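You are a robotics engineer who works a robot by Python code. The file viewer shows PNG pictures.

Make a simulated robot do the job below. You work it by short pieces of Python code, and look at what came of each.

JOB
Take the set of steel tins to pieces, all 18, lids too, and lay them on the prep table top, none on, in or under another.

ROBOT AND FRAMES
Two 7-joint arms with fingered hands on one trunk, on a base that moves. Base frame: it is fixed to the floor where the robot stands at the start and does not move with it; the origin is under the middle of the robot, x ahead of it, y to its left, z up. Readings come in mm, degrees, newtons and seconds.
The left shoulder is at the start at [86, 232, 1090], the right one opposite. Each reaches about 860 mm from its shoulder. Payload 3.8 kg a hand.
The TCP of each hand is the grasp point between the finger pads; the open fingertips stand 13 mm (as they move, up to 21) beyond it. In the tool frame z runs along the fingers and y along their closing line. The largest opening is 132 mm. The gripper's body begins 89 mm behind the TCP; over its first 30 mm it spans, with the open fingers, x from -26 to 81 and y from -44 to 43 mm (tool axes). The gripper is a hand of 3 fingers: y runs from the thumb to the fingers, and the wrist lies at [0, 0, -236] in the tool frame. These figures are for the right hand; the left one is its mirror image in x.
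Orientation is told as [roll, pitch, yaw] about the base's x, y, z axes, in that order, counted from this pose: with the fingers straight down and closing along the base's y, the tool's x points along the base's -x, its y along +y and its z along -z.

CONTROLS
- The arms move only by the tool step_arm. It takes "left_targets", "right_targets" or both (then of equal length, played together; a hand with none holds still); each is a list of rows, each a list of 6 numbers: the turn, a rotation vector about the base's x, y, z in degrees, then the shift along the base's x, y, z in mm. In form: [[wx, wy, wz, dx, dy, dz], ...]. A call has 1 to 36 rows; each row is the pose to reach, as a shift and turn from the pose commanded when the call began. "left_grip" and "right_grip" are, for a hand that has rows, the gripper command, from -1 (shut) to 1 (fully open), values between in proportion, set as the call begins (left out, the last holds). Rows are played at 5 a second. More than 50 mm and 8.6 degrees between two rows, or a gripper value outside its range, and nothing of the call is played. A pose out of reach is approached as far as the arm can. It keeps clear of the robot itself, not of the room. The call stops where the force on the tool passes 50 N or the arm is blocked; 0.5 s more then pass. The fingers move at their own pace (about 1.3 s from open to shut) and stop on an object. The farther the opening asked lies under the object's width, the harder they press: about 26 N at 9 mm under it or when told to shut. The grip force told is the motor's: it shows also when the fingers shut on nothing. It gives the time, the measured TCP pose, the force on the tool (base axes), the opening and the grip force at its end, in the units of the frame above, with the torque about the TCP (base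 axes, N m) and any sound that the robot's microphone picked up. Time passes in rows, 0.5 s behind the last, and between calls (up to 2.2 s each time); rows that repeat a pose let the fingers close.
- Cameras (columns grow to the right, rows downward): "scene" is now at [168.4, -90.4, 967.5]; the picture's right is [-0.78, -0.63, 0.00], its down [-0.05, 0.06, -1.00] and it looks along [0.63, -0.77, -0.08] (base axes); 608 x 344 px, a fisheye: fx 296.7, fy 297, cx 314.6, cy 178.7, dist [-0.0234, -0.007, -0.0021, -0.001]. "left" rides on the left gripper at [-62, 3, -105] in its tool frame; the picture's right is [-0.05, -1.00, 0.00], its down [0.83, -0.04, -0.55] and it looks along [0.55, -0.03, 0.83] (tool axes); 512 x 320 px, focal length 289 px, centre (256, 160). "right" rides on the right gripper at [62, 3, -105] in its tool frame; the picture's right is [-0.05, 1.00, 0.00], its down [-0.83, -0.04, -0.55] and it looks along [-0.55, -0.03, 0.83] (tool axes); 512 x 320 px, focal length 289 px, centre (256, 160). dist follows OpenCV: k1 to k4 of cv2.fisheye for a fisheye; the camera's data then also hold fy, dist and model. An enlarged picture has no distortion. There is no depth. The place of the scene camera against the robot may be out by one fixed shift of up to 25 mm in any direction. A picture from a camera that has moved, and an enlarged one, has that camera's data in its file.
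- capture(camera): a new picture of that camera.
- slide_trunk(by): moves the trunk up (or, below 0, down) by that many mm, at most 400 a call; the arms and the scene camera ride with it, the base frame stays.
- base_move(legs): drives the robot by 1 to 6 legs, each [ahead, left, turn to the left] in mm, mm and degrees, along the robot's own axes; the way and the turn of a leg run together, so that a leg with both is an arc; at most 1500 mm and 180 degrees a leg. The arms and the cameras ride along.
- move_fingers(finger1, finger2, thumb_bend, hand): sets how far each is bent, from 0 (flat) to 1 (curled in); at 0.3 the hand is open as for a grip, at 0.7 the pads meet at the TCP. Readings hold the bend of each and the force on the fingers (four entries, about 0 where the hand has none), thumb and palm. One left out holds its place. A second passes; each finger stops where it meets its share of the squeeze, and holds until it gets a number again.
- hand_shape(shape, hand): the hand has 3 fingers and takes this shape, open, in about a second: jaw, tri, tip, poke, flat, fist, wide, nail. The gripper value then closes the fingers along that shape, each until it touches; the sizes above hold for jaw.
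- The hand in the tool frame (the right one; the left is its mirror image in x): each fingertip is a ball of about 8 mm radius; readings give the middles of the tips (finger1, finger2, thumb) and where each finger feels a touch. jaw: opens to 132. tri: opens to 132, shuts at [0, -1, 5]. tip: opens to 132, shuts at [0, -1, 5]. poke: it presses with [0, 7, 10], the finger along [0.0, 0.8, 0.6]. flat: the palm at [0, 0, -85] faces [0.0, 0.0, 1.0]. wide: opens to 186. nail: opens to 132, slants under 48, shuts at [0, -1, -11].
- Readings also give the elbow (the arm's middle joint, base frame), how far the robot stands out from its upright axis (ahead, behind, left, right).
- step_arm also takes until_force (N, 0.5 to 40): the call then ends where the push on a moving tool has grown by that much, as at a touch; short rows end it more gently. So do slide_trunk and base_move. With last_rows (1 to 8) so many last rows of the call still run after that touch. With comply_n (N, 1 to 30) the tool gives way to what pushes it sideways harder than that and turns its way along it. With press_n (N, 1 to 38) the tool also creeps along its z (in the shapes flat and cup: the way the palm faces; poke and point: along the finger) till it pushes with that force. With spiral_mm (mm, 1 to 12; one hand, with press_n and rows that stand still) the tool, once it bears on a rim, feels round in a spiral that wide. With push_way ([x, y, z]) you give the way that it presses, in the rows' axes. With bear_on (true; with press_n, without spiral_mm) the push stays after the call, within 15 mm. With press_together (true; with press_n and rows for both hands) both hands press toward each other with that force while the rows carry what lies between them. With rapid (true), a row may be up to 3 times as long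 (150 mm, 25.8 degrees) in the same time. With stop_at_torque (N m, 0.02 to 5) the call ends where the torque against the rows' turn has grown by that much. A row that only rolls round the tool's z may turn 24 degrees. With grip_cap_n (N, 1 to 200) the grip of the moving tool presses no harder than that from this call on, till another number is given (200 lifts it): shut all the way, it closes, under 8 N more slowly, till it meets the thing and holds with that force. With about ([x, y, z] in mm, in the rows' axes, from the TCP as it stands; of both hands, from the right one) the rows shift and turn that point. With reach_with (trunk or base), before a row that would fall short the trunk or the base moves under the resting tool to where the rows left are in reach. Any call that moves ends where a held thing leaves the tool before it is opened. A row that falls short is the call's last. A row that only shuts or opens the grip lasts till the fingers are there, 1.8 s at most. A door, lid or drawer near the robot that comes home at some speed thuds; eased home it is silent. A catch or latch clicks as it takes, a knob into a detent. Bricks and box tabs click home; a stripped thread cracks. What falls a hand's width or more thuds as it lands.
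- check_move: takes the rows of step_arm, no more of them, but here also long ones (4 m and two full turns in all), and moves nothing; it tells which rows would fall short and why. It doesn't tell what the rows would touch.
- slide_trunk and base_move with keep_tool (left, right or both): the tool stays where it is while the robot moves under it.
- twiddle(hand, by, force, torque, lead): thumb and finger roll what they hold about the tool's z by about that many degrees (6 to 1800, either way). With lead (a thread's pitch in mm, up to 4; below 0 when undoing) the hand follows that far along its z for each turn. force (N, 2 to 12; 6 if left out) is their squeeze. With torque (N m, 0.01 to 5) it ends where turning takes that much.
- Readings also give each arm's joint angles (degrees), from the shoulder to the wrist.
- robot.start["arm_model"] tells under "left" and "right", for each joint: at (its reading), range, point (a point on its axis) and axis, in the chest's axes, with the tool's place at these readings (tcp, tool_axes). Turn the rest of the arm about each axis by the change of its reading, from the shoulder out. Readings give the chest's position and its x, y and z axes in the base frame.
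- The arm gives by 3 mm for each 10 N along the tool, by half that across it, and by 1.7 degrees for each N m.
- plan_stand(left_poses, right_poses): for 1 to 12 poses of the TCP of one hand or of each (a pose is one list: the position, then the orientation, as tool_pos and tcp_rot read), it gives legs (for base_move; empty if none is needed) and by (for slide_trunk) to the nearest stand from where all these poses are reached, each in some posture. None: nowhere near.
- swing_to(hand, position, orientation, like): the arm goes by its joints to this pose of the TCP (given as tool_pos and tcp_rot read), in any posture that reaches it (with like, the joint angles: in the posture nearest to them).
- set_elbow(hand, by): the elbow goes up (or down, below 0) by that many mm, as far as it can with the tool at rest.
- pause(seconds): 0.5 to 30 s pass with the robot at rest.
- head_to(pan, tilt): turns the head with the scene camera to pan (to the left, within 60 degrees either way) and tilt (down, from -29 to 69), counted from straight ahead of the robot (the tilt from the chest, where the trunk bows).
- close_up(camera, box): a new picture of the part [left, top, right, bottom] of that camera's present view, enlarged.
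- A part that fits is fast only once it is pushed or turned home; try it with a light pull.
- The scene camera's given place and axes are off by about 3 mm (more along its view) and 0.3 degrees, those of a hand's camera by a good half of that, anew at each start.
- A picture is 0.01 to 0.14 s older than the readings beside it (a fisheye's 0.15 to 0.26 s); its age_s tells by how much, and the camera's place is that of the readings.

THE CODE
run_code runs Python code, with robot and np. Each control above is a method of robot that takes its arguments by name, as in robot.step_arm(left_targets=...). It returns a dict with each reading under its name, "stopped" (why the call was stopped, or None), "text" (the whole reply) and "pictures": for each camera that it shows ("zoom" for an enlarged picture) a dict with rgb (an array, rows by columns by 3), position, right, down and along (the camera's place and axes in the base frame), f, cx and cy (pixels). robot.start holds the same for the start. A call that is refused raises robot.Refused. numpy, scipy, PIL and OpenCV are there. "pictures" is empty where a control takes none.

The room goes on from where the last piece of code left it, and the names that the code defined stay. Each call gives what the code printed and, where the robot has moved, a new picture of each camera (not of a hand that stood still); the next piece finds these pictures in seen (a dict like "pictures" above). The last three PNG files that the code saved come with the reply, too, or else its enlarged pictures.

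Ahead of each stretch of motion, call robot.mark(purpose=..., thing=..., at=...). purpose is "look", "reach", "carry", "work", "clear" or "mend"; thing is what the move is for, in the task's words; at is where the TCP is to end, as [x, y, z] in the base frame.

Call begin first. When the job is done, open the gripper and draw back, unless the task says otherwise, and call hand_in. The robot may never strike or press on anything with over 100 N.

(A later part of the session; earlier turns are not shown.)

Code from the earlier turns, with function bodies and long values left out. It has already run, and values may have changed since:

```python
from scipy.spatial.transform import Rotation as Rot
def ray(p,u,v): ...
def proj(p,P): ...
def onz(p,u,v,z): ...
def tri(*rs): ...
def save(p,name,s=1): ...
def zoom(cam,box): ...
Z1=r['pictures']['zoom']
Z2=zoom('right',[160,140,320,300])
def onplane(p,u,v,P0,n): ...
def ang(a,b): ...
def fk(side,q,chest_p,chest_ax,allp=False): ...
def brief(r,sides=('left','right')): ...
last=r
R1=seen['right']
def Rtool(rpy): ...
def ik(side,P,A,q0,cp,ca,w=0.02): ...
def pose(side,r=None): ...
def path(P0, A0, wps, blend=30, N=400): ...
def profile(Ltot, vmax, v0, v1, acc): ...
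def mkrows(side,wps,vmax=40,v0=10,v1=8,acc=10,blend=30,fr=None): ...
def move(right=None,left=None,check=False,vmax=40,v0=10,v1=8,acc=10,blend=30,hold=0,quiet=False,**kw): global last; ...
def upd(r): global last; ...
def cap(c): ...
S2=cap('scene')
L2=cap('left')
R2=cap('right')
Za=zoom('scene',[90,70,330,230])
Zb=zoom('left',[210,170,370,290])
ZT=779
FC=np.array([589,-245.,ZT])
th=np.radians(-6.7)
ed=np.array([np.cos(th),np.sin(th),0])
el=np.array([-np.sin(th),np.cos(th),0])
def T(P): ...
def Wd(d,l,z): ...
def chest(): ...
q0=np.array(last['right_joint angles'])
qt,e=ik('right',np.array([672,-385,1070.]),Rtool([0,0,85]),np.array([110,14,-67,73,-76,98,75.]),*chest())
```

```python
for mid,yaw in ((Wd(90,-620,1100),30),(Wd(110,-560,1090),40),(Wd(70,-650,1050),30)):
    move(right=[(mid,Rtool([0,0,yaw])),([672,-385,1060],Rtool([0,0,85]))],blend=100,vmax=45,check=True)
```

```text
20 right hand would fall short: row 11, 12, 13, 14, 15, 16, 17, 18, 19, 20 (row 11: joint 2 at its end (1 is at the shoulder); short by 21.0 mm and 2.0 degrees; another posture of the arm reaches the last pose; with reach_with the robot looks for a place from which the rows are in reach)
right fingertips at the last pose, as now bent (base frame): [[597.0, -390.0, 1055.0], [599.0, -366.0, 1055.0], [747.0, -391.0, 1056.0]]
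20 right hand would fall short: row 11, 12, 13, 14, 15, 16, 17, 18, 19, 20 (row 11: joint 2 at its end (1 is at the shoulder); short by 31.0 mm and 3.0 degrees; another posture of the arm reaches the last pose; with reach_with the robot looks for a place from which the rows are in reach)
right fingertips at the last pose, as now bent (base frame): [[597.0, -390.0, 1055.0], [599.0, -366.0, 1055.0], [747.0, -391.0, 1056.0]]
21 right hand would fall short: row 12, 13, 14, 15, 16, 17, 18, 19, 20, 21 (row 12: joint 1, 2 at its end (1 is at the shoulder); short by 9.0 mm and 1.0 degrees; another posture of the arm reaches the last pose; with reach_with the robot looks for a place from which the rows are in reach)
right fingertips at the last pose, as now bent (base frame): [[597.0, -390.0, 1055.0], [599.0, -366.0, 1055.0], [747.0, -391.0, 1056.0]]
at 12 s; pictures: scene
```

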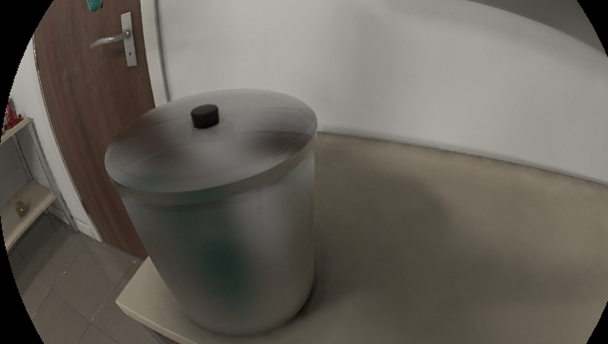

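```python
for mid,yaw in ((Wd(80,-520,1100),45),(Wd(80,-430,1100),55),(Wd(80,-350,1090),65)):
    qt,e=ik('right',mid,Rtool([0,0,yaw]),np.array([95,60,-60,100,-76,98,75.]),*chest()); print(qt,e)
    W_=np.array([[T(x) for x in (lambda o:(o[0],o[2][5],o[2][3]))(fk('right',q0+(qt-q0)*u,*chest(),True))] for u in np.linspace(0,1,21)])
    print('max d tcp,wrist,elbow',W_[:,:,0].max(0),'min z',W_[:,:,2].min(0),'min l',W_[:,:,1].min(0))
```

```text
[ 93.2  80.6 -60.  122.5 -68.4  98.  104.1] 0.00549963796659025
max d tcp,wrist,elbow [ 80.   83.7 -65.4] min z [1100.  1336.3 1273.6] min l [-681.1 -725.  -825.9]
[ 98.4  64.7 -61.6 120.2 -69.4  98.  108.2] 0.005388828690553545
max d tcp,wrist,elbow [ 85.4 103.6   1.2] min z [1100.  1336.3 1255.9] min l [-673.3 -730.4 -827. ]
[101.5  50.2 -63.8 114.7 -72.4  97.  106.9] 0.004935562063870651
max d tcp,wrist,elbow [104.3 131.6  44.8] min z [1090.  1326.3 1236.7] min l [-673.8 -741.3 -828.4]
at 12 s; pictures: none, as the robot has not moved
```

```python
def gv(w): return float(np.clip(w/66-1,-1,1))
robot.mark(purpose='reach',thing='lid of the outer steel tin',at=[672,-385,969])
r=upd(robot.swing_to(hand='right',position=[float(x) for x in Wd(80,-350,1090)],orientation=[0,0,65],like=[float(x) for x in qt])); brief(r,('right',))
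r=move(right=[([672,-400,1050],Rtool([0,0,85])),([672,-385,1010],None)],right_grip=gv(44),blend=50)
print(r['right_fingertips'],r['right_bend'])
```

```text
Traceback (most recent call last):
  File "code15", line 4, in <module>
    r=upd(robot.swing_to(hand='right',position=[float(x) for x in Wd(80,-350,1090)],orientation=[0,0,65],like=[float(x) for x in qt])); brief(r,('right',))
          ~~~~~~~~~~~~~~^^^^^^^^^^^^^^^^^^^^^^^^^^^^^^^^^^^^^^^^^^^^^^^^^^^^^^^^^^^^^^^^^^^^^^^^^^^^^^^^^^^^^^^^^^^^^^^^^^^^^^^^^^^^^
Refused: it found no way there; nothing moved
at 12 s; pictures: scene
```

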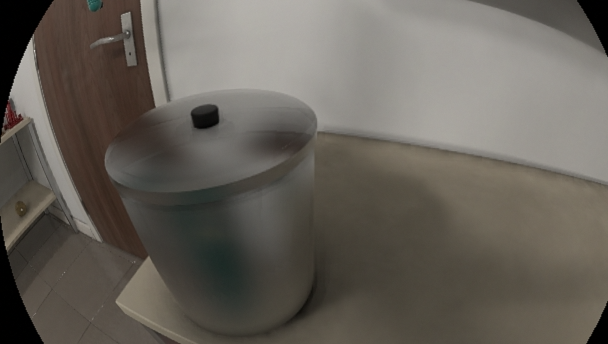

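```python
mid=Wd(110,-500,1100); yaw=45
qt,e=ik('right',mid,Rtool([0,0,yaw]),np.array([95,60,-60,100,-76,98,75.]),*chest()); print(qt,e)
W_=np.array([[T(x) for x in (lambda o:(o[0],o[2][5],o[2][3]))(fk('right',q0+(qt-q0)*u,*chest(),True))] for u in np.linspace(0,1,21)])
print('max d tcp,wrist,elbow',W_[:,:,0].max(0))
r=upd(robot.swing_to(hand='right',position=[float(x) for x in mid],orientation=[0,0,yaw],like=[float(x) for x in qt])); brief(r,('right',))
move(right=[([672,-400,1050],Rtool([0,0,85])),([672,-385,1010],None)],blend=50,check=True)
```

```text
[ 94.3  74.2 -61.2 116.1 -70.9  99.1 103.9] 0.004766825967393608
max d tcp,wrist,elbow [110.  113.5 -36. ]
t 15.4 stopped None
right [639.6, -753.8, 1100.8] [-0.2, 0.1, 44.9] F [0.1, 0.8, -0.1] M [-0.02, -0.02, 0.0] w 131.7 g 0.1 q [92.9, 73.5, -58.6, 116.1, -71.3, 100.8, 104.8] elb [470.4, -990.9, 1273.5]
14 every row is in reach
right fingertips at the last pose, as now bent (base frame): [[597.0, -391.0, 1006.0], [599.0, -367.0, 1006.0], [747.0, -392.0, 1006.0]]
at 15 s; pictures: scene, right
```

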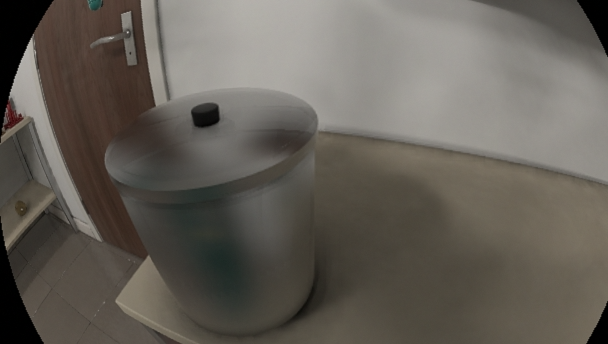

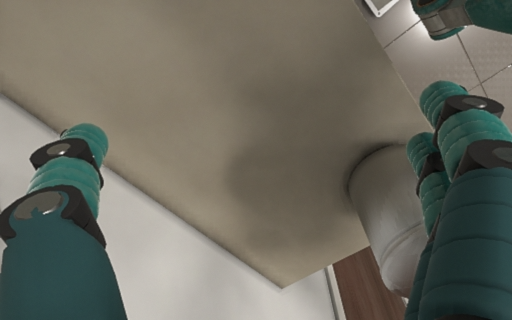

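```python
r=move(right=[([672,-400,1050],Rtool([0,0,85])),([672,-385,1005],None)],right_grip=gv(44),blend=50)
print(r['right_fingertips'],r['right_bend'])
R3=cap('right');S3=cap('scene');L3=cap('left')
Zc=zoom('right',[176,110,336,210]); save(Zc,'zc.png')
Za=zoom('scene',[110,0,310,160]); save(Za,'za.png')
```

```text
t 19.3 stopped None
right [672.8, -385.2, 1005.3] [0.1, -0.3, 85.1] F [-0.3, 0.8, -0.1] M [0.0, 0.0, 0.01] w 43.0 g 0.2 q [104.7, 10.5, -71.5, 78.6, -85.1, 91.4, 87.8] elb [608.3, -678.6, 1231.5]
[[12.1, 29.3, 4.9], [-11.3, 28.8, 4.7], [0.2, -30.6, 3.9]] [0.57, 0.57, 0.57]
at 19 s; pictures: scene, right, zc.png, za.png
```

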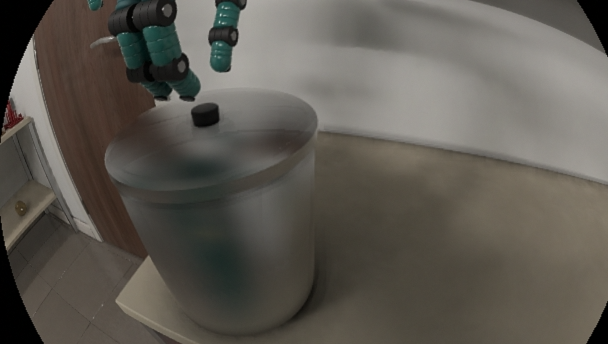

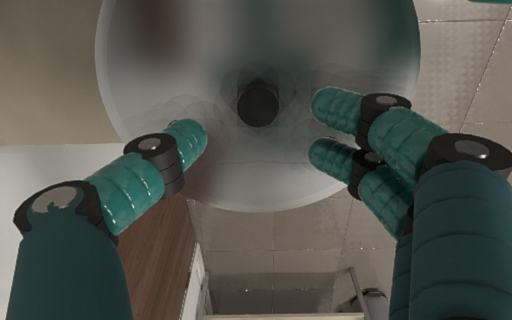

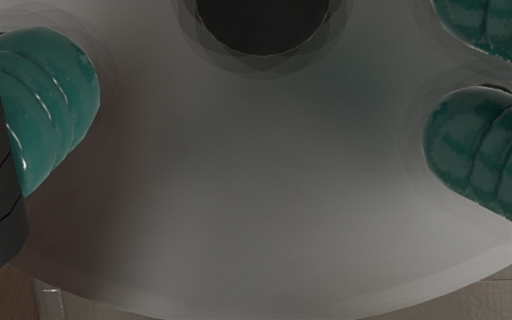

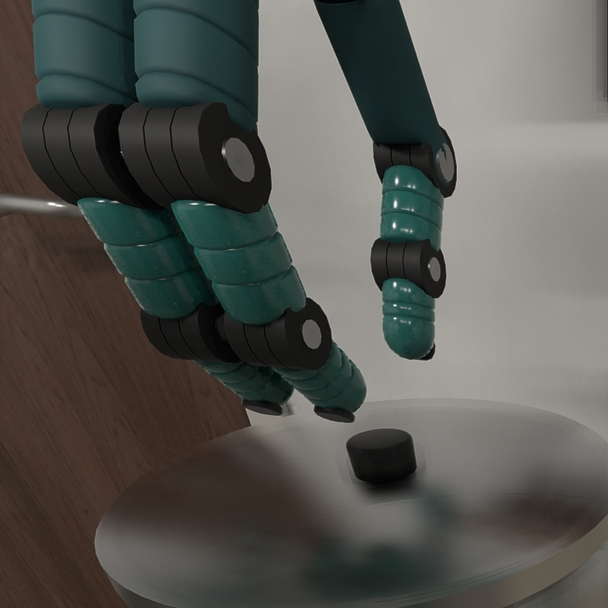

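```python
Zc=zoom('right',[210,70,306,130]); save(Zc,'zc.png')
print(tri(ray(R3,258,105),ray(Zb,262,205)))
print(onz(R3,258,105,971))
# lid rim circle
def fitcircle(p,pts,z):
    Q=np.array([onz(p,u,v,z)[:2] for u,v in pts]); A=np.c_[2*Q,np.ones(len(Q))]
    s=np.linalg.lstsq(A,(Q**2).sum(1),rcond=None)[0]; c=s[:2]; R=np.sqrt(s[2]+c@c)
    return c,R,np.round(np.hypot(*(Q-c).T)-R,1)
for z in (955,959,963):
    print(z,fitcircle(R3,[(96,45),(255,212),(420,50),(122,138),(215,207),(310,203)],z), fitcircle(Zb,[(75,180),(448,170),(260,295),(280,41),(130,262),(380,267)],z))
```

```text
(array([ 672.1, -387.7,  969.5]), [0.02057514986277306, 0.020575149862746032])
[ 672.  -388.3  971. ]
955 (array([ 672.3, -384.7]), np.float64(87.74606093794206), array([ 0.2, -0. ,  0. , -0.4,  0.5, -0.3])) (array([ 673.4, -392.5]), np.float64(85.82624406609352), array([ 1.1, -1.6, -1. ,  0.2, -1.2,  2.5]))
959 (array([ 672.1, -386.4]), np.float64(85.4845645220157), array([ 0.2, -0. ,  0. , -0.4,  0.5, -0.3])) (array([ 673.7, -387.8]), np.float64(84.39996664081389), array([ 1.1, -1.6, -1. ,  0.2, -1.1,  2.4]))
963 (array([ 671.9, -388. ]), np.float64(83.22306810609258), array([ 0.2, -0. ,  0. , -0.4,  0.5, -0.3])) (array([ 674.1, -383.1]), np.float64(82.97368921553435), array([ 1. , -1.6, -1. ,  0.2, -1.1,  2.4]))
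at 19 s; pictures: zc.png
```

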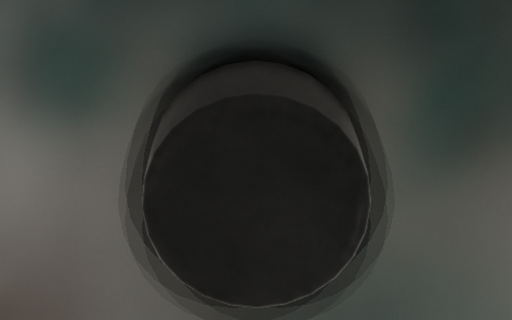

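```python
r=move(right=[([673.5,-387.6,982],None),([673.5,-387.6,966],None)],vmax=5,v0=5,v1=3,acc=1,blend=5,until_force=2)
print(r['text'])
```

```text
t 21.4 stopped stopped in row 8 (right hand): the force on the tool changed by as much as was asked; the commanded pose now lies on the row's line, as far along as the tool got
right [673.0, -389.4, 976.6] [0.2, -0.3, 85.1] F [0.7, 0.4, 0.2] M [0.01, 0.0, 0.01] w 44.3 g 0.1 q [102.1, 10.3, -73.6, 79.4, -87.1, 89.1, 87.8] elb [606.2, -679.9, 1215.3]
clock: 21.4
left_tool_pos: [680.6, -169.0, 1091.6]
left_tcp_rot: [-0.1, 0.3, 73.4]
left_contact_force: [-0.3, 0.1, 0.4]
left_moment: [-0.01, 0.03, 0.01]
left_gripper_width: 132.0
left_grasp_force: 0.0
left_shape: jaw
left_bend: [0.3, 0.3, 0.3]
left_finger forces: [0.1, 0.0, 0.1, 0.0, 0.0, 0.1]
left_fingertips: [[-12.1, 73.8, 5.4], [11.9, 73.9, 4.3], [0.1, -74.7, 4.3]]
left_joint angles: [97.6, 100.6, -75.3, 117.1, -68.9, 93.0, 28.6]
left_elbow: [452.9, 25.1, 1302.8]
right_tool_pos: [673.0, -389.4, 976.6]
right_tcp_rot: [0.2, -0.3, 85.1]
right_contact_force: [0.7, 0.4, 0.2]
right_moment: [0.01, 0.0, 0.01]
right_gripper_width: 44.3
right_grasp_force: 0.1
right_shape: jaw
right_bend: [0.57, 0.57, 0.57]
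right_finger forces: [0.4, 0.1, 0.0, 0.0, 0.0, 0.0]
right_fingertips: [[12.3, 29.8, 5.1], [-12.2, 30.1, 5.1], [0.2, -30.6, 3.9]]
right_touch: [[15.1, 29.9, 14.4], -, -]
right_joint angles: [102.1, 10.3, -73.6, 79.4, -87.1, 89.1, 87.8]
right_elbow: [606.2, -679.9, 1215.3]
right joints allow a turn about the tool's z of: [80.0, -260.0]
trunk travel left (down, up): [-481.0, 0.0]
robot x, y, heading: [291.3, -491.3, -6.3]
stands out: [438.0, 280.0, 610.0, 312.0]
chest position: [272.7, -493.1, 1182.5]
chest axes: [[0.986, -0.1133, -0.1227], [0.1141, 0.9935, 0.0001], [0.1219, -0.0141, 0.9924]]
head pan, tilt: [14.9, 35.0]
stopped in row 8 (right hand): the force on the tool changed by as much as was asked; the commanded pose now lies on the row's line, as far along as the tool got
at 21 s; pictures: scene, right
```

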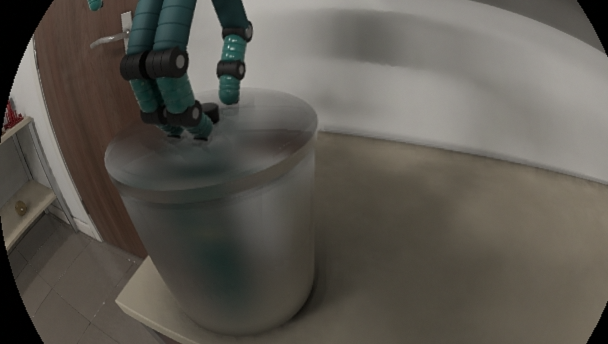

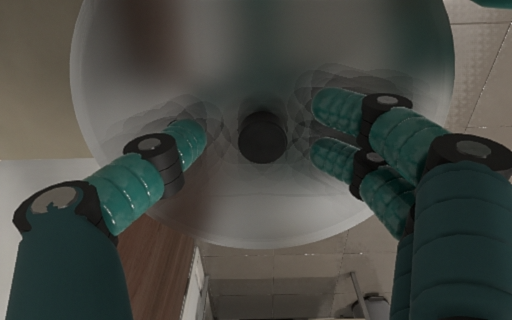

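```python
print(onz(seen['right'],263,139,973))
def grip(side,g,n=1,**kw):
    r=upd(robot.step_arm(**{side+'_targets':[[0,0,0,0,0,0]]*n,side+'_grip':g},**kw)); brief(r,(side,)); print(r[side+'_fingertips'],r[side+'_finger forces'],r.get(side+'_touch')); return r
r=grip('right',-1)
Zc=zoom('scene',[140,70,260,170]); save(Zc,'zc.png')
```

```text
[ 671.4 -390.2  973. ]
t 23.1 stopped None
right [674.3, -388.1, 978.0] [0.1, -0.3, 85.1] F [-0.5, -0.5, -0.1] M [-0.01, -0.02, 0.03] w 12.9 g 16.4 q [102.2, 10.2, -73.6, 79.3, -87.1, 89.1, 87.9] elb [608.5, -681.2, 1215.8]
[[11.6, 11.4, 6.0], [-12.6, 16.7, 4.7], [0.1, -16.7, 5.4]] [1.1, 0.4, 0.0, 0.0, 1.3, 0.0] [[5.2, 8.0, 5.5], [-7.9, 10.8, 4.8], [-2.0, -10.4, 6.1]]
at 23 s; pictures: scene, right, zc.png
```

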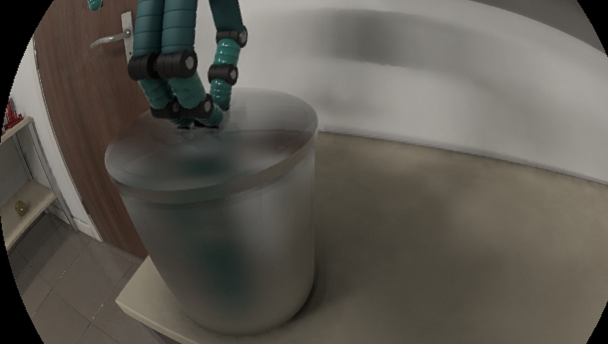

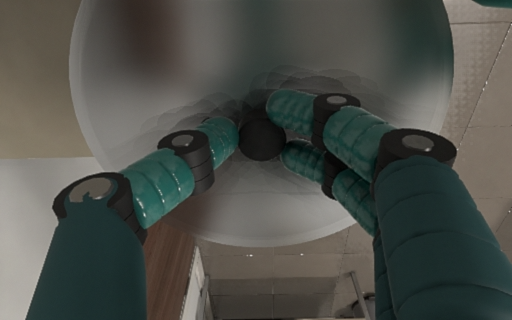

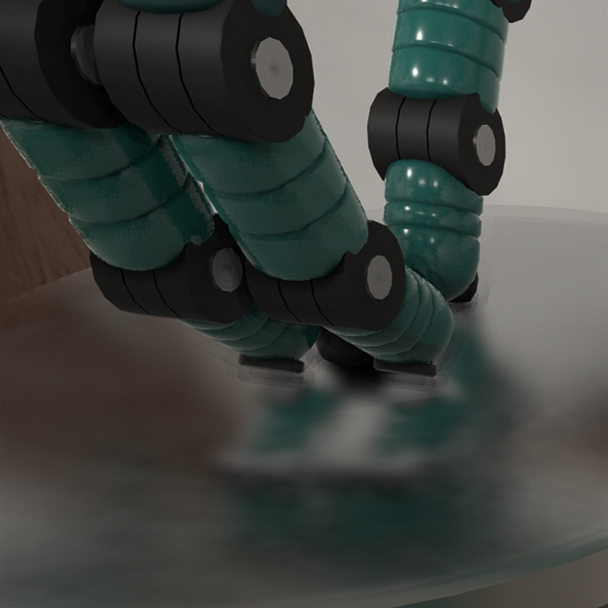

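```python
robot.mark(purpose='carry',thing='lid of the outer steel tin',at=[674,-388,1000])
def up(side,dzs,**kw):
    r=upd(robot.step_arm(**{side+'_targets':[[0,0,0,0,0,float(z)] for z in dzs]},**kw)); brief(r,(side,)); print(r[side+'_fingertips'],r[side+'_finger forces'],r.get(side+'_touch')); return r
r=up('right',[0,0,2,5,9,14,20,20,20])
Zc=zoom('scene',[90,50,330,230]); save(Zc,'zc.png')
```

```text
t 25.1 stopped stopped in row 8 (right hand): the held thing left the tool; the commanded pose is now the measured one
right [671.4, -388.2, 995.0] [0.1, -0.3, 85.1] F [0.2, 0.2, -0.5] M [0.01, 0.01, 0.01] w 0.0 g 16.5 q [103.7, 10.6, -72.4, 79.2, -85.8, 90.4, 87.9] elb [607.8, -679.6, 1227.7]
[[11.7, 4.8, 5.7], [-11.2, 6.4, 4.8], [0.7, -7.1, 4.1]] [0.0, 0.1, 0.0, 0.0, 0.0, 0.1] None
at 25 s; pictures: scene, right, zc.png
```

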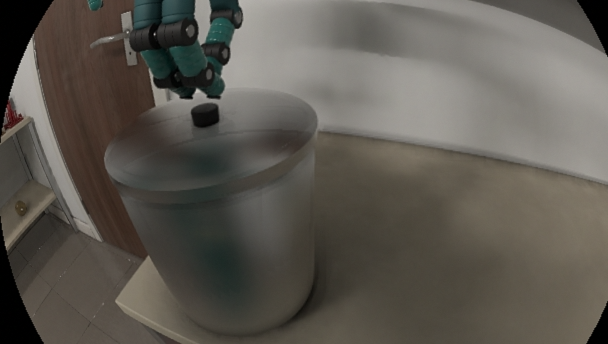

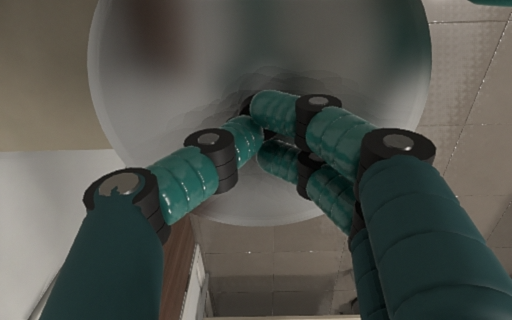

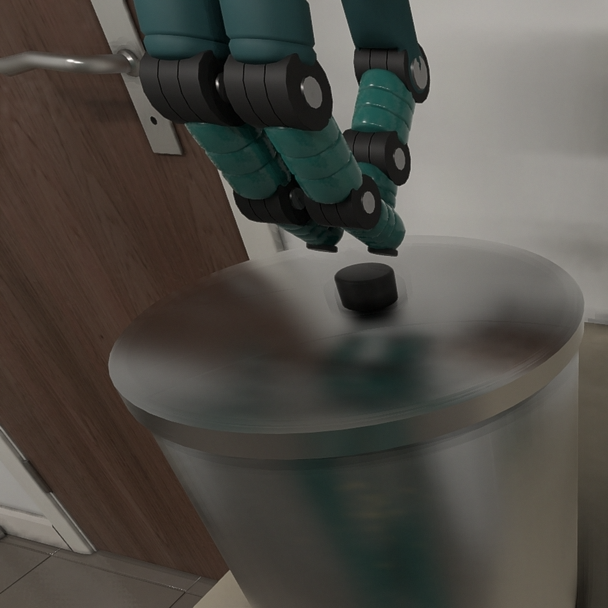

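```python
robot.mark(purpose='mend',thing='lid of the outer steel tin',at=[674,-385,975])
r=move(right=[([673.5,-385,992],None)],right_grip=gv(40),hold=2,quiet=True)
r=move(right=[([674,-385,980],None),([674,-385,970],None)],vmax=4,v0=4,v1=3,acc=1,blend=5,until_force=3)
print(r['right_fingertips'],r.get('right_touch'))
r=grip('right',-1,n=8,press_n=3); print(r['text'][-400:])
Zc=zoom('scene',[140,70,260,170]); save(Zc,'zc.png')
```

```text
t 27.9 stopped stopped in row 6 (right hand): the force on the tool changed by as much as was asked; the commanded pose now lies on the row's line, as far along as the tool got
right [674.0, -385.3, 977.2] [0.2, -0.2, 85.1] F [0.2, -0.3, 0.3] M [0.0, -0.02, 0.02] w 39.5 g 0.0 q [102.5, 9.6, -73.7, 78.1, -87.0, 89.0, 87.4] elb [607.5, -677.4, 1217.0]
[[11.6, 28.1, 4.7], [-12.1, 28.6, 4.8], [-0.5, -28.4, 4.5]] [[13.9, 27.6, 14.7], None, None]
t 31.6 stopped None
right [676.1, -384.9, 976.9] [0.1, -0.3, 85.1] F [0.7, -0.5, 2.5] M [-0.03, 0.01, 0.04] w 13.6 g 26.4 q [102.4, 9.5, -73.7, 78.0, -87.1, 88.9, 87.3] elb [607.5, -677.4, 1217.0]
[[11.5, 14.5, 5.0], [-12.7, 13.5, 4.1], [-0.2, -12.2, 3.0]] [14.8, 11.3, 0.0, 0.1, 24.7, 0.0] [[9.4, 11.1, 5.6], [-8.0, 9.8, 4.1], [1.1, -8.2, 3.6]]
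, 88.9, 87.3]
right_elbow: [607.5, -677.4, 1217.0]
right joints allow a turn about the tool's z of: [80.0, -260.0]
trunk travel left (down, up): [-481.0, 0.0]
robot x, y, heading: [291.2, -491.3, -6.3]
stands out: [437.0, 280.0, 610.0, 312.0]
chest position: [272.6, -493.0, 1182.6]
chest axes: [[0.986, -0.1133, -0.1222], [0.1142, 0.9935, 0.0], [0.1214, -0.014, 0.9925]]
head pan, tilt: [14.9, 35.0]
at 32 s; pictures: scene, right, zc.png
```

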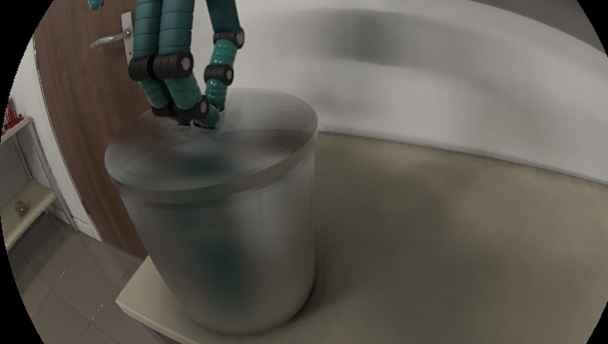

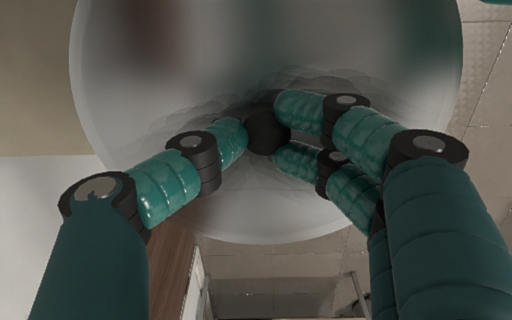

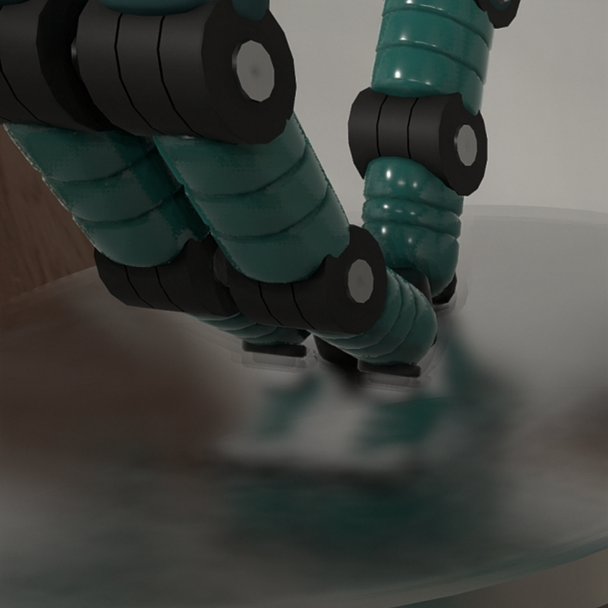

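```python
robot.mark(purpose='carry',thing='lid of the outer steel tin',at=[676,-385,1000])
r=up('right',[1.5,3,4.5,6,6,6])
Zc=zoom('scene',[90,50,330,230]); save(Zc,'zc.png')
```

```text
t 33.0 stopped None
right [674.1, -385.0, 981.6] [0.1, -0.4, 85.2] F [-1.6, 1.3, 0.5] M [0.0, -0.02, -0.02] w 11.9 g 25.9 q [102.9, 9.7, -73.4, 78.2, -86.7, 89.3, 87.4] elb [606.3, -679.4, 1218.7]
[[12.3, 13.5, 4.4], [-11.7, 11.2, 4.4], [-0.5, -7.1, 0.7]] [13.6, 13.9, 0.0, 0.0, 32.5, 0.1] [[7.0, 11.3, 12.0], [-7.3, 8.7, 12.0], [0.9, -7.7, 10.0]]
at 33 s; pictures: scene, right, zc.png
```

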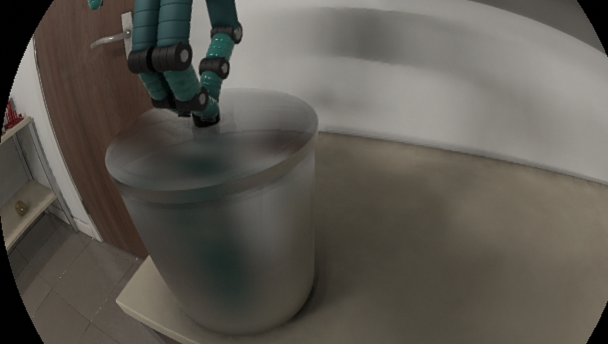

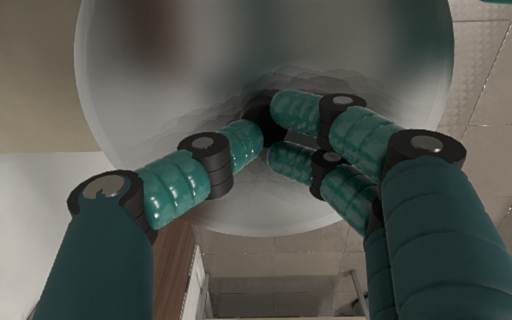

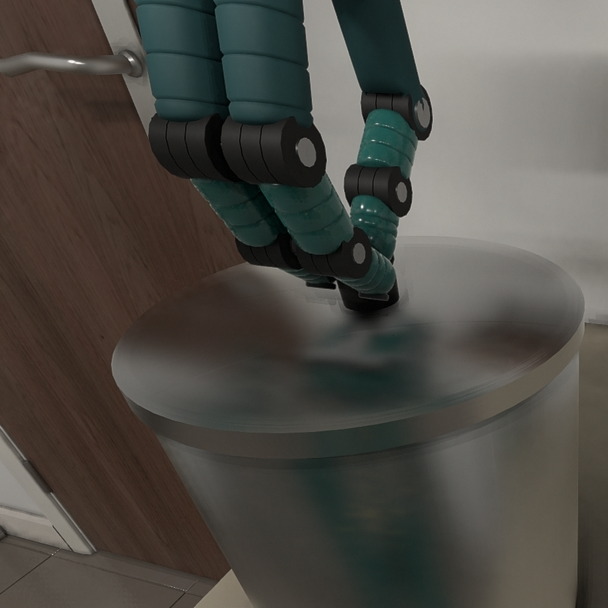

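```python
r=up('right',[1,2,3,4,4,4])
Zc=zoom('scene',[140,70,260,170]); save(Zc,'zc.png')
```

```text
t 34.2 stopped None
right [674.2, -385.0, 981.7] [0.1, -0.3, 85.1] F [-3.1, 3.2, -7.1] M [0.0, -0.01, -0.01] w 11.8 g 26.1 q [103.0, 9.7, -73.4, 78.1, -86.6, 89.4, 87.4] elb [606.2, -673.4, 1218.4]
[[12.3, 13.5, 4.4], [-11.7, 11.2, 4.4], [-0.5, -7.1, 0.7]] [12.1, 13.5, 0.0, 0.0, 25.8, 0.1] [[7.2, 11.5, 12.4], [-7.1, 10.1, 11.6], [1.4, -7.6, 10.3]]
at 34 s; pictures: scene, zc.png
```

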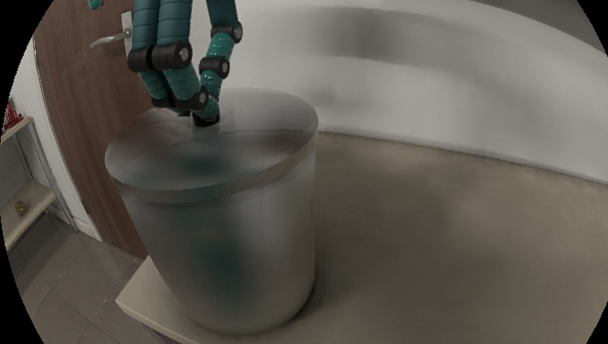

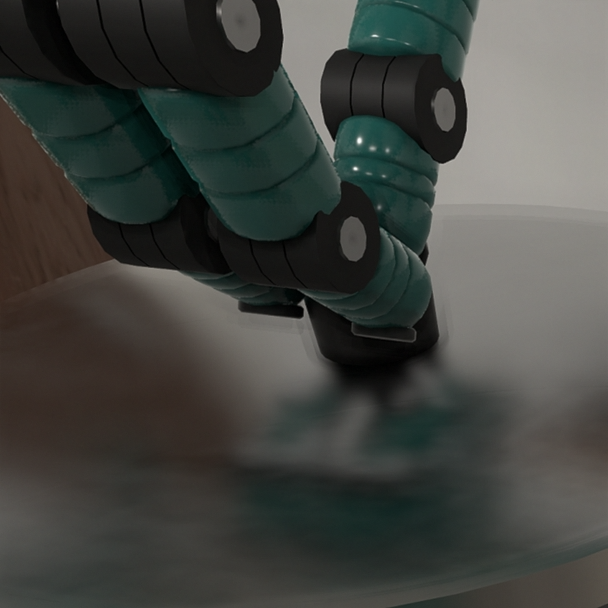

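```python
def rel(side,rows,**kw):
    rows=[[0,0,0]+[float(x) for x in q] if len(q)==3 else [float(x) for x in q] for q in rows]
    r=upd(robot.step_arm(**{side+'_targets':rows},**kw)); brief(r,(side,)); print(r[side+'_fingertips'],r[side+'_finger forces'],r.get(side+'_touch')); return r
r=rel('right',[[-.3,.3,1],[-.6,.6,2],[-.8,.8,3],[-.8,.8,3],[-.8,.8,3]])
Zc=zoom('scene',[90,50,330,230]); save(Zc,'zc.png')
```

```text
SOUND ['heard: pop']
t 35.5 stopped None
right [674.8, -384.3, 987.0] [0.0, -0.3, 85.0] F [0.2, 0.5, 0.0] M [-0.01, 0.02, 0.01] w 11.7 g 26.4 q [103.4, 9.8, -72.9, 77.9, -86.2, 89.8, 87.4] elb [608.2, -679.2, 1220.4]
[[12.3, 13.5, 4.4], [-11.7, 11.2, 4.4], [-0.5, -7.1, 0.7]] [11.1, 10.6, 0.1, 0.0, 23.8, 0.0] [[7.1, 11.3, 12.1], [-7.5, 9.3, 12.1], [0.8, -8.0, 8.8]]
at 36 s; pictures: scene, right, zc.png
```

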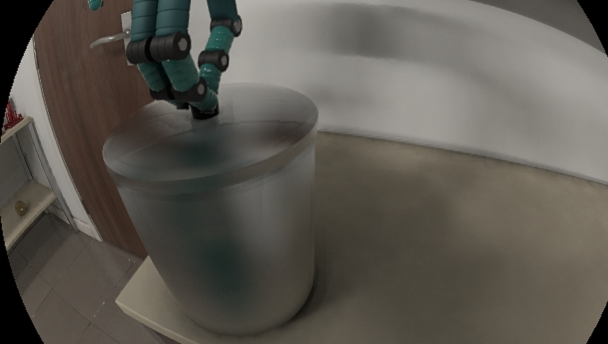

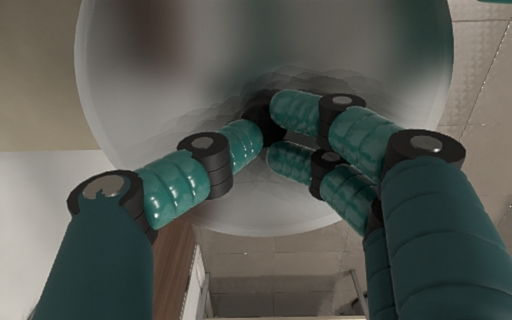

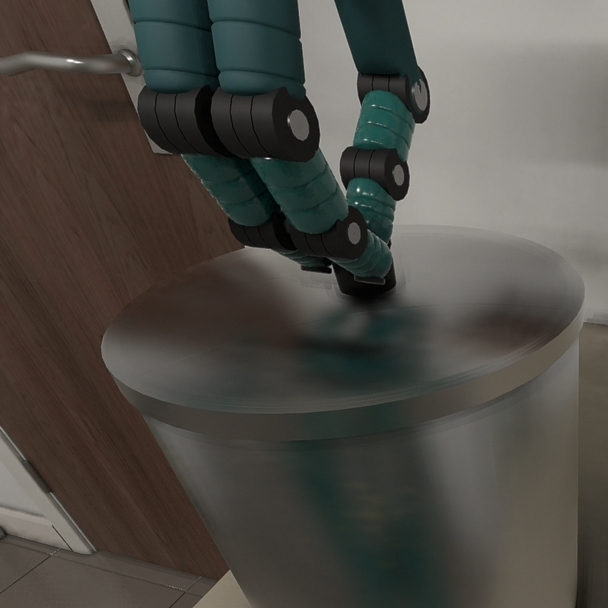

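```python
P,A=pose('right')
robot.mark(purpose='carry',thing='lid of the outer steel tin',at=[float(x) for x in Wd(130,-380,1030)])
r=move(right=[(P+[0,0,45],None),(Wd(130,-380,1030),Rtool([0,0,75]))],vmax=35,v0=5,acc=7,blend=20)
print(r['right_finger forces'])
S4=cap('scene');L4=cap('left')
Za=zoom('scene',[90,70,330,230]); Zb=zoom('left',[210,170,370,290])
save(Za,'za.png');save(Zb,'zb.png')
```

```text
t 38.6 stopped None
right [671.8, -637.2, 1031.3] [-0.3, 0.1, 75.2] F [0.9, -0.1, -1.5] M [-0.02, -0.01, -0.03] w 11.7 g 25.7 q [93.9, 52.1, -66.9, 110.5, -81.1, 94.4, 87.3] elb [554.2, -910.7, 1243.7]
[10.9, 10.4, 0.0, 0.0, 21.8, 0.0]
at 39 s; pictures: scene, right, za.png, zb.png
```

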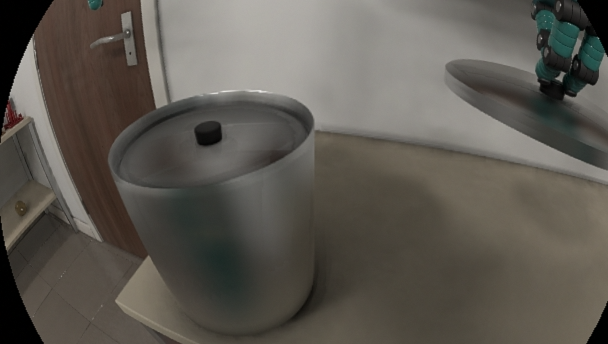

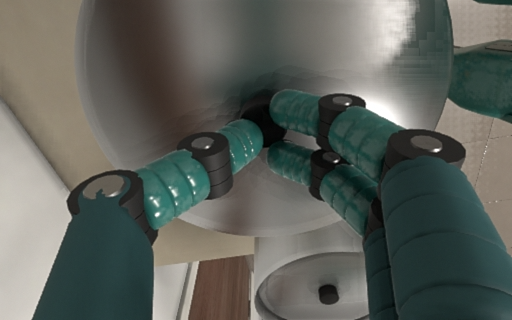

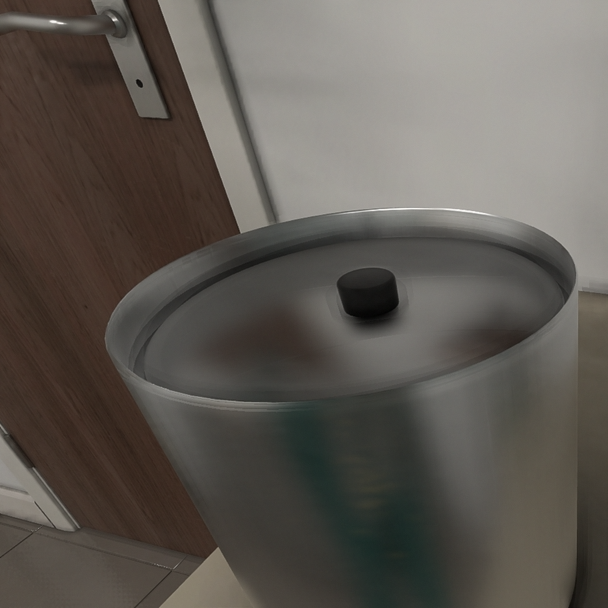

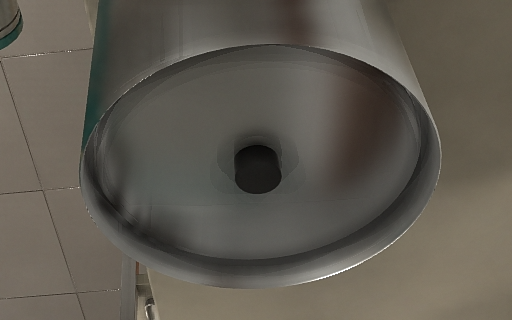

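```python
r=upd(robot.pause(seconds=1.5)); print(r['right_contact_force'],r['right_moment'])
print('knob2',tri(ray(Za,366,279),ray(Zb,258,177)), onz(Zb,258,177,957))
for z in (955,959,962):
    print('rim1',z,fitcircle(Zb,[(81,180),(441,165),(260,289),(280,44),(130,255),(380,258)],z))
for z in (940,944,948):
    print('lid2',z,fitcircle(Zb,[(96,160),(421,150),(260,260),(140,228),(370,227)],z))
Zd=zoom('left',[215,200,300,285]); save(Zd,'zd.png')
Ze=zoom('scene',[430,20,608,198]); save(Ze,'ze.png')
```

```text
[-0.1, -0.5, -0.5] [0.0, 0.01, 0.03]
knob2 (array([ 675.5, -386.1,  958.7]), [4.330261787049123, 4.330261787049262]) [ 672.9 -382.8  957. ]
rim1 955 (array([ 673.7, -389.6]), np.float64(82.45474972406045), array([ 0.9, -1.2, -0.9,  0. , -0.8,  1.9]))
rim1 959 (array([ 674.1, -384.9]), np.float64(81.08506949608666), array([ 0.9, -1.1, -0.9,  0. , -0.8,  1.8]))
rim1 962 (array([ 674.3, -381.4]), np.float64(80.0578093251027), array([ 0.8, -1.1, -0.8,  0. , -0.8,  1.8]))
lid2 940 (array([ 673.7, -390.8]), np.float64(77.34770352551296), array([ 0.6, -0.7, -0.2, -0.7,  1. ]))
lid2 944 (array([ 674.1, -386.4]), np.float64(76.13820073385682), array([ 0.6, -0.7, -0.2, -0.7,  1. ]))
lid2 948 (array([ 674.4, -382. ]), np.float64(74.92869794220876), array([ 0.6, -0.7, -0.2, -0.7,  1. ]))
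at 40 s; pictures: scene, zd.png, ze.png
```

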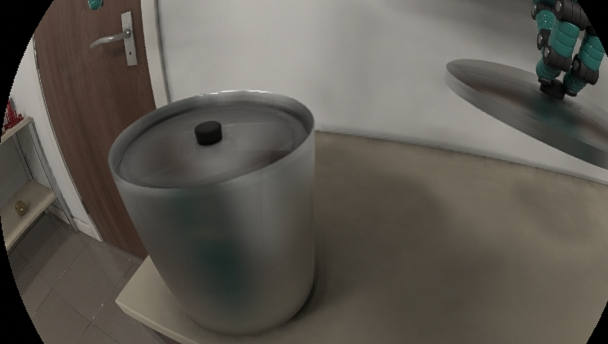

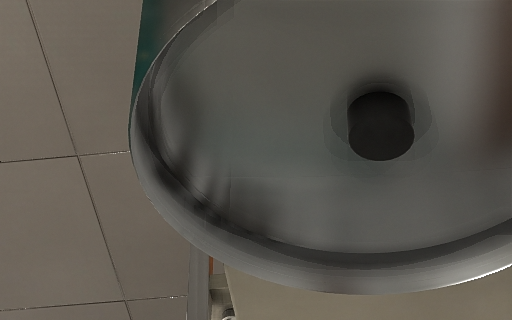

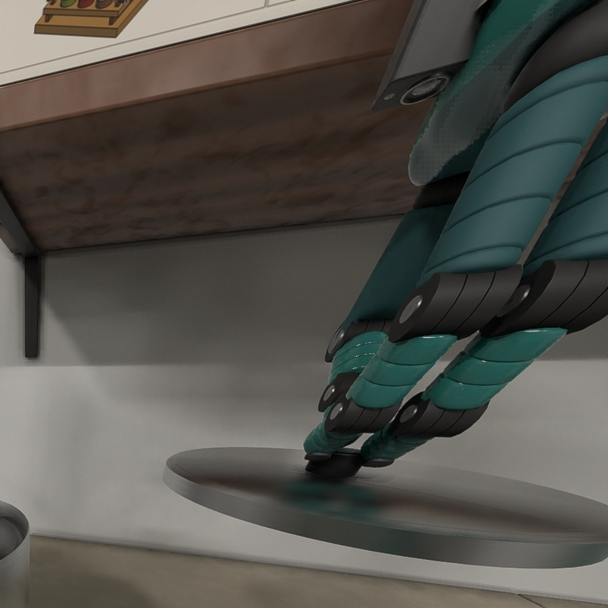

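```python
def chest_at(drop,dd=0,dl=0):
    u=drop/107; x=-17.4+u*(41.3+17.4); z=1183.8+u*(1074.4-1183.8); pit=np.radians(6.88+u*(26.76-6.88))
    bx,by,h=last['robot x, y, heading']; Rz=Rot.from_euler('z',h-0.25,degrees=True).as_matrix()
    C=Rz@Rot.from_euler('y',pit).as_matrix()
    return np.array([bx,by-3.4,0])+Rz@np.array([x,0,z])+ed*dd+el*dl, C.T.tolist()
print(chest_at(0),chest())
qn={'right':np.array([85,35,-70,80,-85,85,60.]),'left':np.array([85,35,-70,80,-85,85,0.])}
for drop in (0,60,107):
    c=chest_at(drop); print('drop',drop)
    for side,ls in (('right',(-130,-250,-400,-520,-700,-850)),('left',(-80,-200,-350))):
        out=[]
        for l in ls:
            best=None
            for d in range(460,0,-10):
                q,e=ik(side,Wd(d,l,809),Rtool([0,0,75]),qn[side],*c)
                if e<1 and q[3]>25: best=d;break
            out.append((l,best))
        print(side,out)
    for z in (975,1100,1160):
        q,e=ik('right',Wd(99,-129,z),Rtool([0,0,85]),np.array([110,10,-70,78,-85,92,88.]),*c); print(z,q,round(e,1))
```

```text
(array([ 273.9, -492.7, 1183.8]), [[0.986318907788878, -0.11324883063707421, -0.1197902938367295], [0.11407022556510611, 0.9934726889248268, 0.0], [0.11900838532507077, -0.013664505838466076, 0.9927992171141705]]) (array([ 272.8, -493. , 1182.6]), [[0.986, -0.1133, -0.1224], [0.1142, 0.9935, 0.0], [0.1216, -0.014, 0.9925]])
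drop 0
right [(-130, 210), (-250, 290), (-400, 340), (-520, 350), (-700, 330), (-850, 250)]
left [(-80, 350), (-200, 330), (-350, 270)]
975 [102.6   9.5 -74.5  78.8 -86.8  88.5  88.2] 0.0
1100 [113.4  11.7 -65.8  73.4 -78.2  98.7  85.7] 0.0
1160 [119.1  11.7 -62.3  67.  -74.9 104.   82.9] 0.0
drop 60
right [(-130, 260), (-250, 340), (-400, 390), (-520, 400), (-700, 370), (-850, 300)]
left [(-80, 400), (-200, 380), (-350, 320)]
975 [116.5  13.7 -67.4  84.6 -84.2  96.2  94.7] 0.0
1100 [128.5  14.5 -59.8  74.3 -75.3 106.   90.6] 0.0
1160 [135.   13.8 -57.2  65.3 -72.4 111.1  86.7] 0.0
drop 107
right [(-130, 300), (-250, 370), (-400, 420), (-520, 430), (-700, 410), (-850, 340)]
left [(-80, 430), (-200, 410), (-350, 350)]
975 [127.8  15.5 -62.3  86.6 -81.3 102.3  99.2] 0.0
1100 [141.1  15.4 -55.9  72.3 -72.9 111.6  93.6] 0.0
1160 [152.3  16.5 -62.6  60.9 -63.5 112.   86.1] 0.0
at 40 s; pictures: none, as the robot has not moved
```

```python
tgt=Wd(350,-265,809)
robot.mark(purpose='carry',thing='lid of the outer steel tin',at=[float(x) for x in tgt])
r=upd(robot.slide_trunk(by=-75)); brief(r); print(r['chest position'],r['trunk travel left (down, up)'],r['right_finger forces'])
wp=[(Wd(190,-335,865),None),(Wd(350,-265,850),Rtool([0,0,85])),(Wd(350,-265,820),None)]
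move(right=wp,check=True)
```

```text
t 41.5 stopped None
left [681.0, -168.6, 1019.0] [-0.4, 0.2, 73.3] F [-0.1, 0.0, 0.1] M [0.0, 0.02, 0.0] w 132.0 g 0.2 q [69.4, 115.9, -29.6, 124.5, -61.9, 91.2, 28.4] elb [450.9, 25.4, 1233.5]
right [672.0, -638.1, 959.0] [-0.1, 0.0, 75.1] F [0.2, 1.0, -0.4] M [0.04, 0.0, 0.01] w 11.7 g 26.1 q [100.4, 54.5, -53.4, 121.0, -82.2, 104.2, 97.7] elb [607.0, -920.0, 1118.0]
[320.9, -498.1, 1107.0] [-406.0, 75.0] [11.1, 10.5, 0.0, 0.0, 20.7, 0.1]
12 every row is in reach
right fingertips at the last pose, as now bent (base frame): [[893.0, -559.0, 813.0], [897.0, -535.0, 814.0], [914.0, -549.0, 817.0]]
at 42 s; pictures: scene, right, left
```

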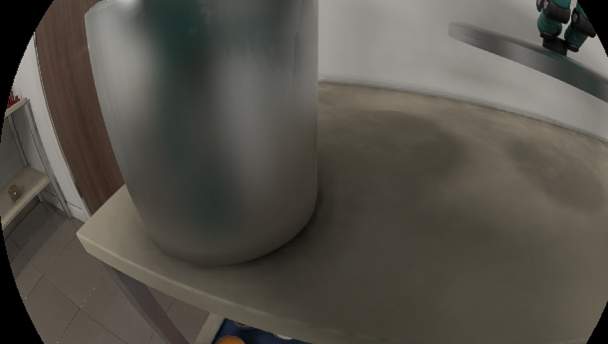

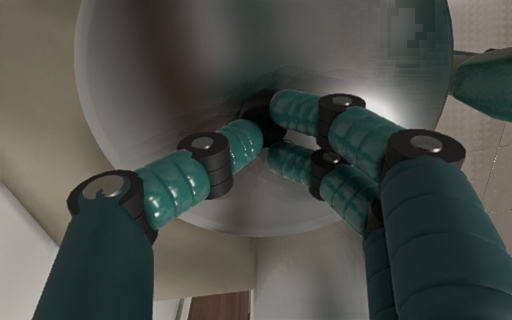

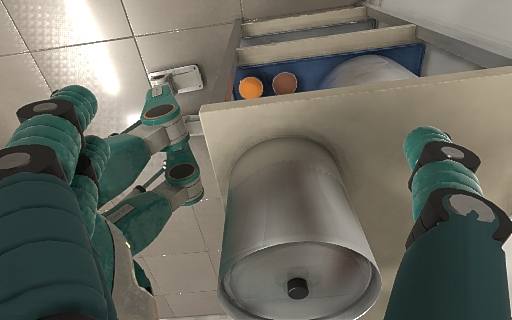

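```python
r=move(right=wp,vmax=35,v1=5,blend=40)
P,A=pose('right')
r=move(right=[(P+[0,0,-22],None)],vmax=4,v0=4,v1=4,until_force=2.5)
print(r['right_finger forces'],T(r['right_tool_pos']))
```

```text
t 44.6 stopped None
right [906.9, -548.2, 818.1] [0.0, 0.0, 85.0] F [0.0, 0.1, -1.4] M [-0.01, -0.01, -0.01] w 11.5 g 26.0 q [106.0, 17.0, -69.1, 41.9, -99.0, 87.4, 45.0] elb [662.7, -717.5, 1070.9]
t 45.8 stopped stopped in row 4 (right hand): the force on the tool changed by as much as was asked; the commanded pose now lies on the row's line, as far along as the tool got
right [907.0, -549.6, 811.0] [0.0, 0.0, 85.0] F [-0.3, -0.3, -0.6] M [0.0, -0.01, 0.0] w 11.5 g 25.9 q [105.3, 17.0, -69.4, 42.1, -99.2, 86.8, 45.1] elb [661.7, -719.4, 1067.1]
[11.0, 10.8, 0.0, 0.1, 19.9, 0.0] [ 351.4 -265.4  811. ]
at 46 s; pictures: scene, right
```

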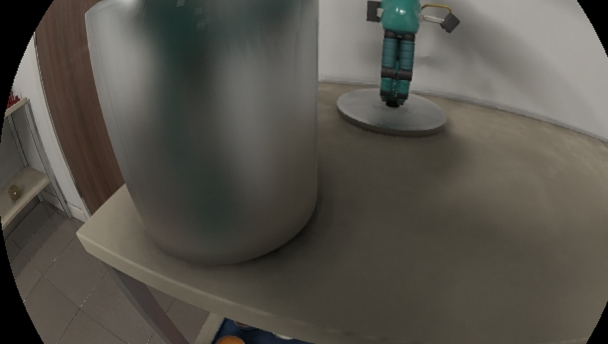

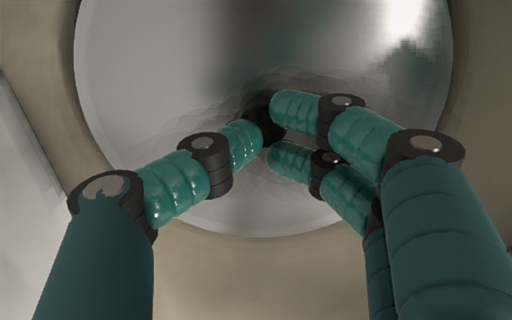

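```python
robot.mark(purpose='clear',thing='lid of the outer steel tin',at=[float(x) for x in Wd(350,-265,850)])
r=rel('right',[[0,0,0],[0,0,0],[0,0,6],[0,0,18],[0,0,36]],right_grip=gv(42))
r=upd(robot.hand_shape(shape='nail',hand='right')); print(r['right_fingertips'],r['right_bend'])
robot.mark(purpose='reach',thing='lid of the second steel tin',at=[674,-385,955])
wp=[(Wd(170,-330,865),None),(Wd(125,-320,1020),None),([674,-385,1025],Rtool([0,0,85])),([674,-385,990],None)]
move(right=wp,check=True,blend=50)
```

```text
t 47.9 stopped None
right [906.9, -548.9, 845.0] [-0.1, 0.0, 85.1] F [-1.3, 0.4, 0.7] M [0.0, 0.0, 0.02] w 43.2 g 0.1 q [108.0, 18.6, -68.4, 44.1, -97.8, 89.9, 46.1] elb [660.8, -721.5, 1087.7]
[[12.5, 28.9, 5.3], [-12.2, 28.8, 5.1], [0.6, -30.7, 4.6]] [0.1, 0.0, 0.1, 0.0, 0.0, 0.0] None
[[12.2, 72.6, 4.8], [-12.2, 73.1, 5.7], [-0.1, -72.4, 4.5]] [0.31, 0.31, 0.32]
18 every row is in reach
right fingertips at the last pose, as now bent (base frame): [[600.0, -390.0, 987.0], [602.0, -366.0, 986.0], [746.0, -391.0, 986.0]]
at 49 s; pictures: scene, right
```

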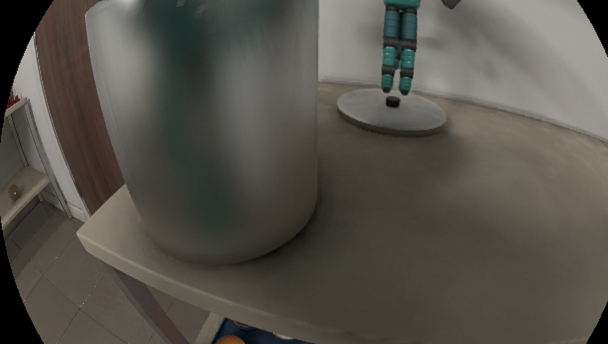

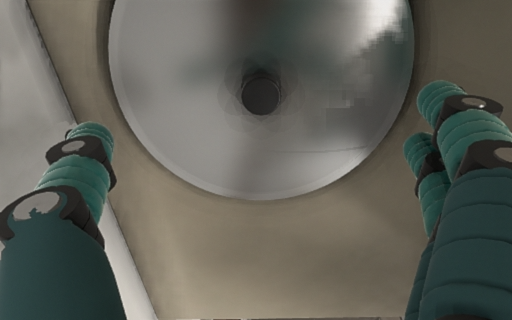

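```python
r=move(right=wp,blend=50,right_grip=gv(40),vmax=45)
print(r['right_fingertips'],r['right_bend'])
R5=cap('right');L5=cap('left')
Zc=zoom('right',[200,70,328,150]); save(Zc,'zc.png')
Zb=zoom('left',[200,200,392,320]); save(Zb,'zb.png')
```

```text
t 52.7 stopped None
right [672.6, -383.0, 990.5] [0.0, 0.0, 85.0] F [0.5, 0.5, 0.2] M [-0.04, -0.02, -0.05] w 38.9 g 0.0 q [125.7, 15.9, -68.0, 85.4, -79.3, 96.4, 96.4] elb [648.6, -677.3, 1190.7]
[[12.3, 28.0, -9.3], [-12.4, 28.2, -9.8], [-0.1, -29.1, -11.6]] [0.62, 0.62, 0.45]
at 53 s; pictures: scene, right, zc.png, zb.png
```

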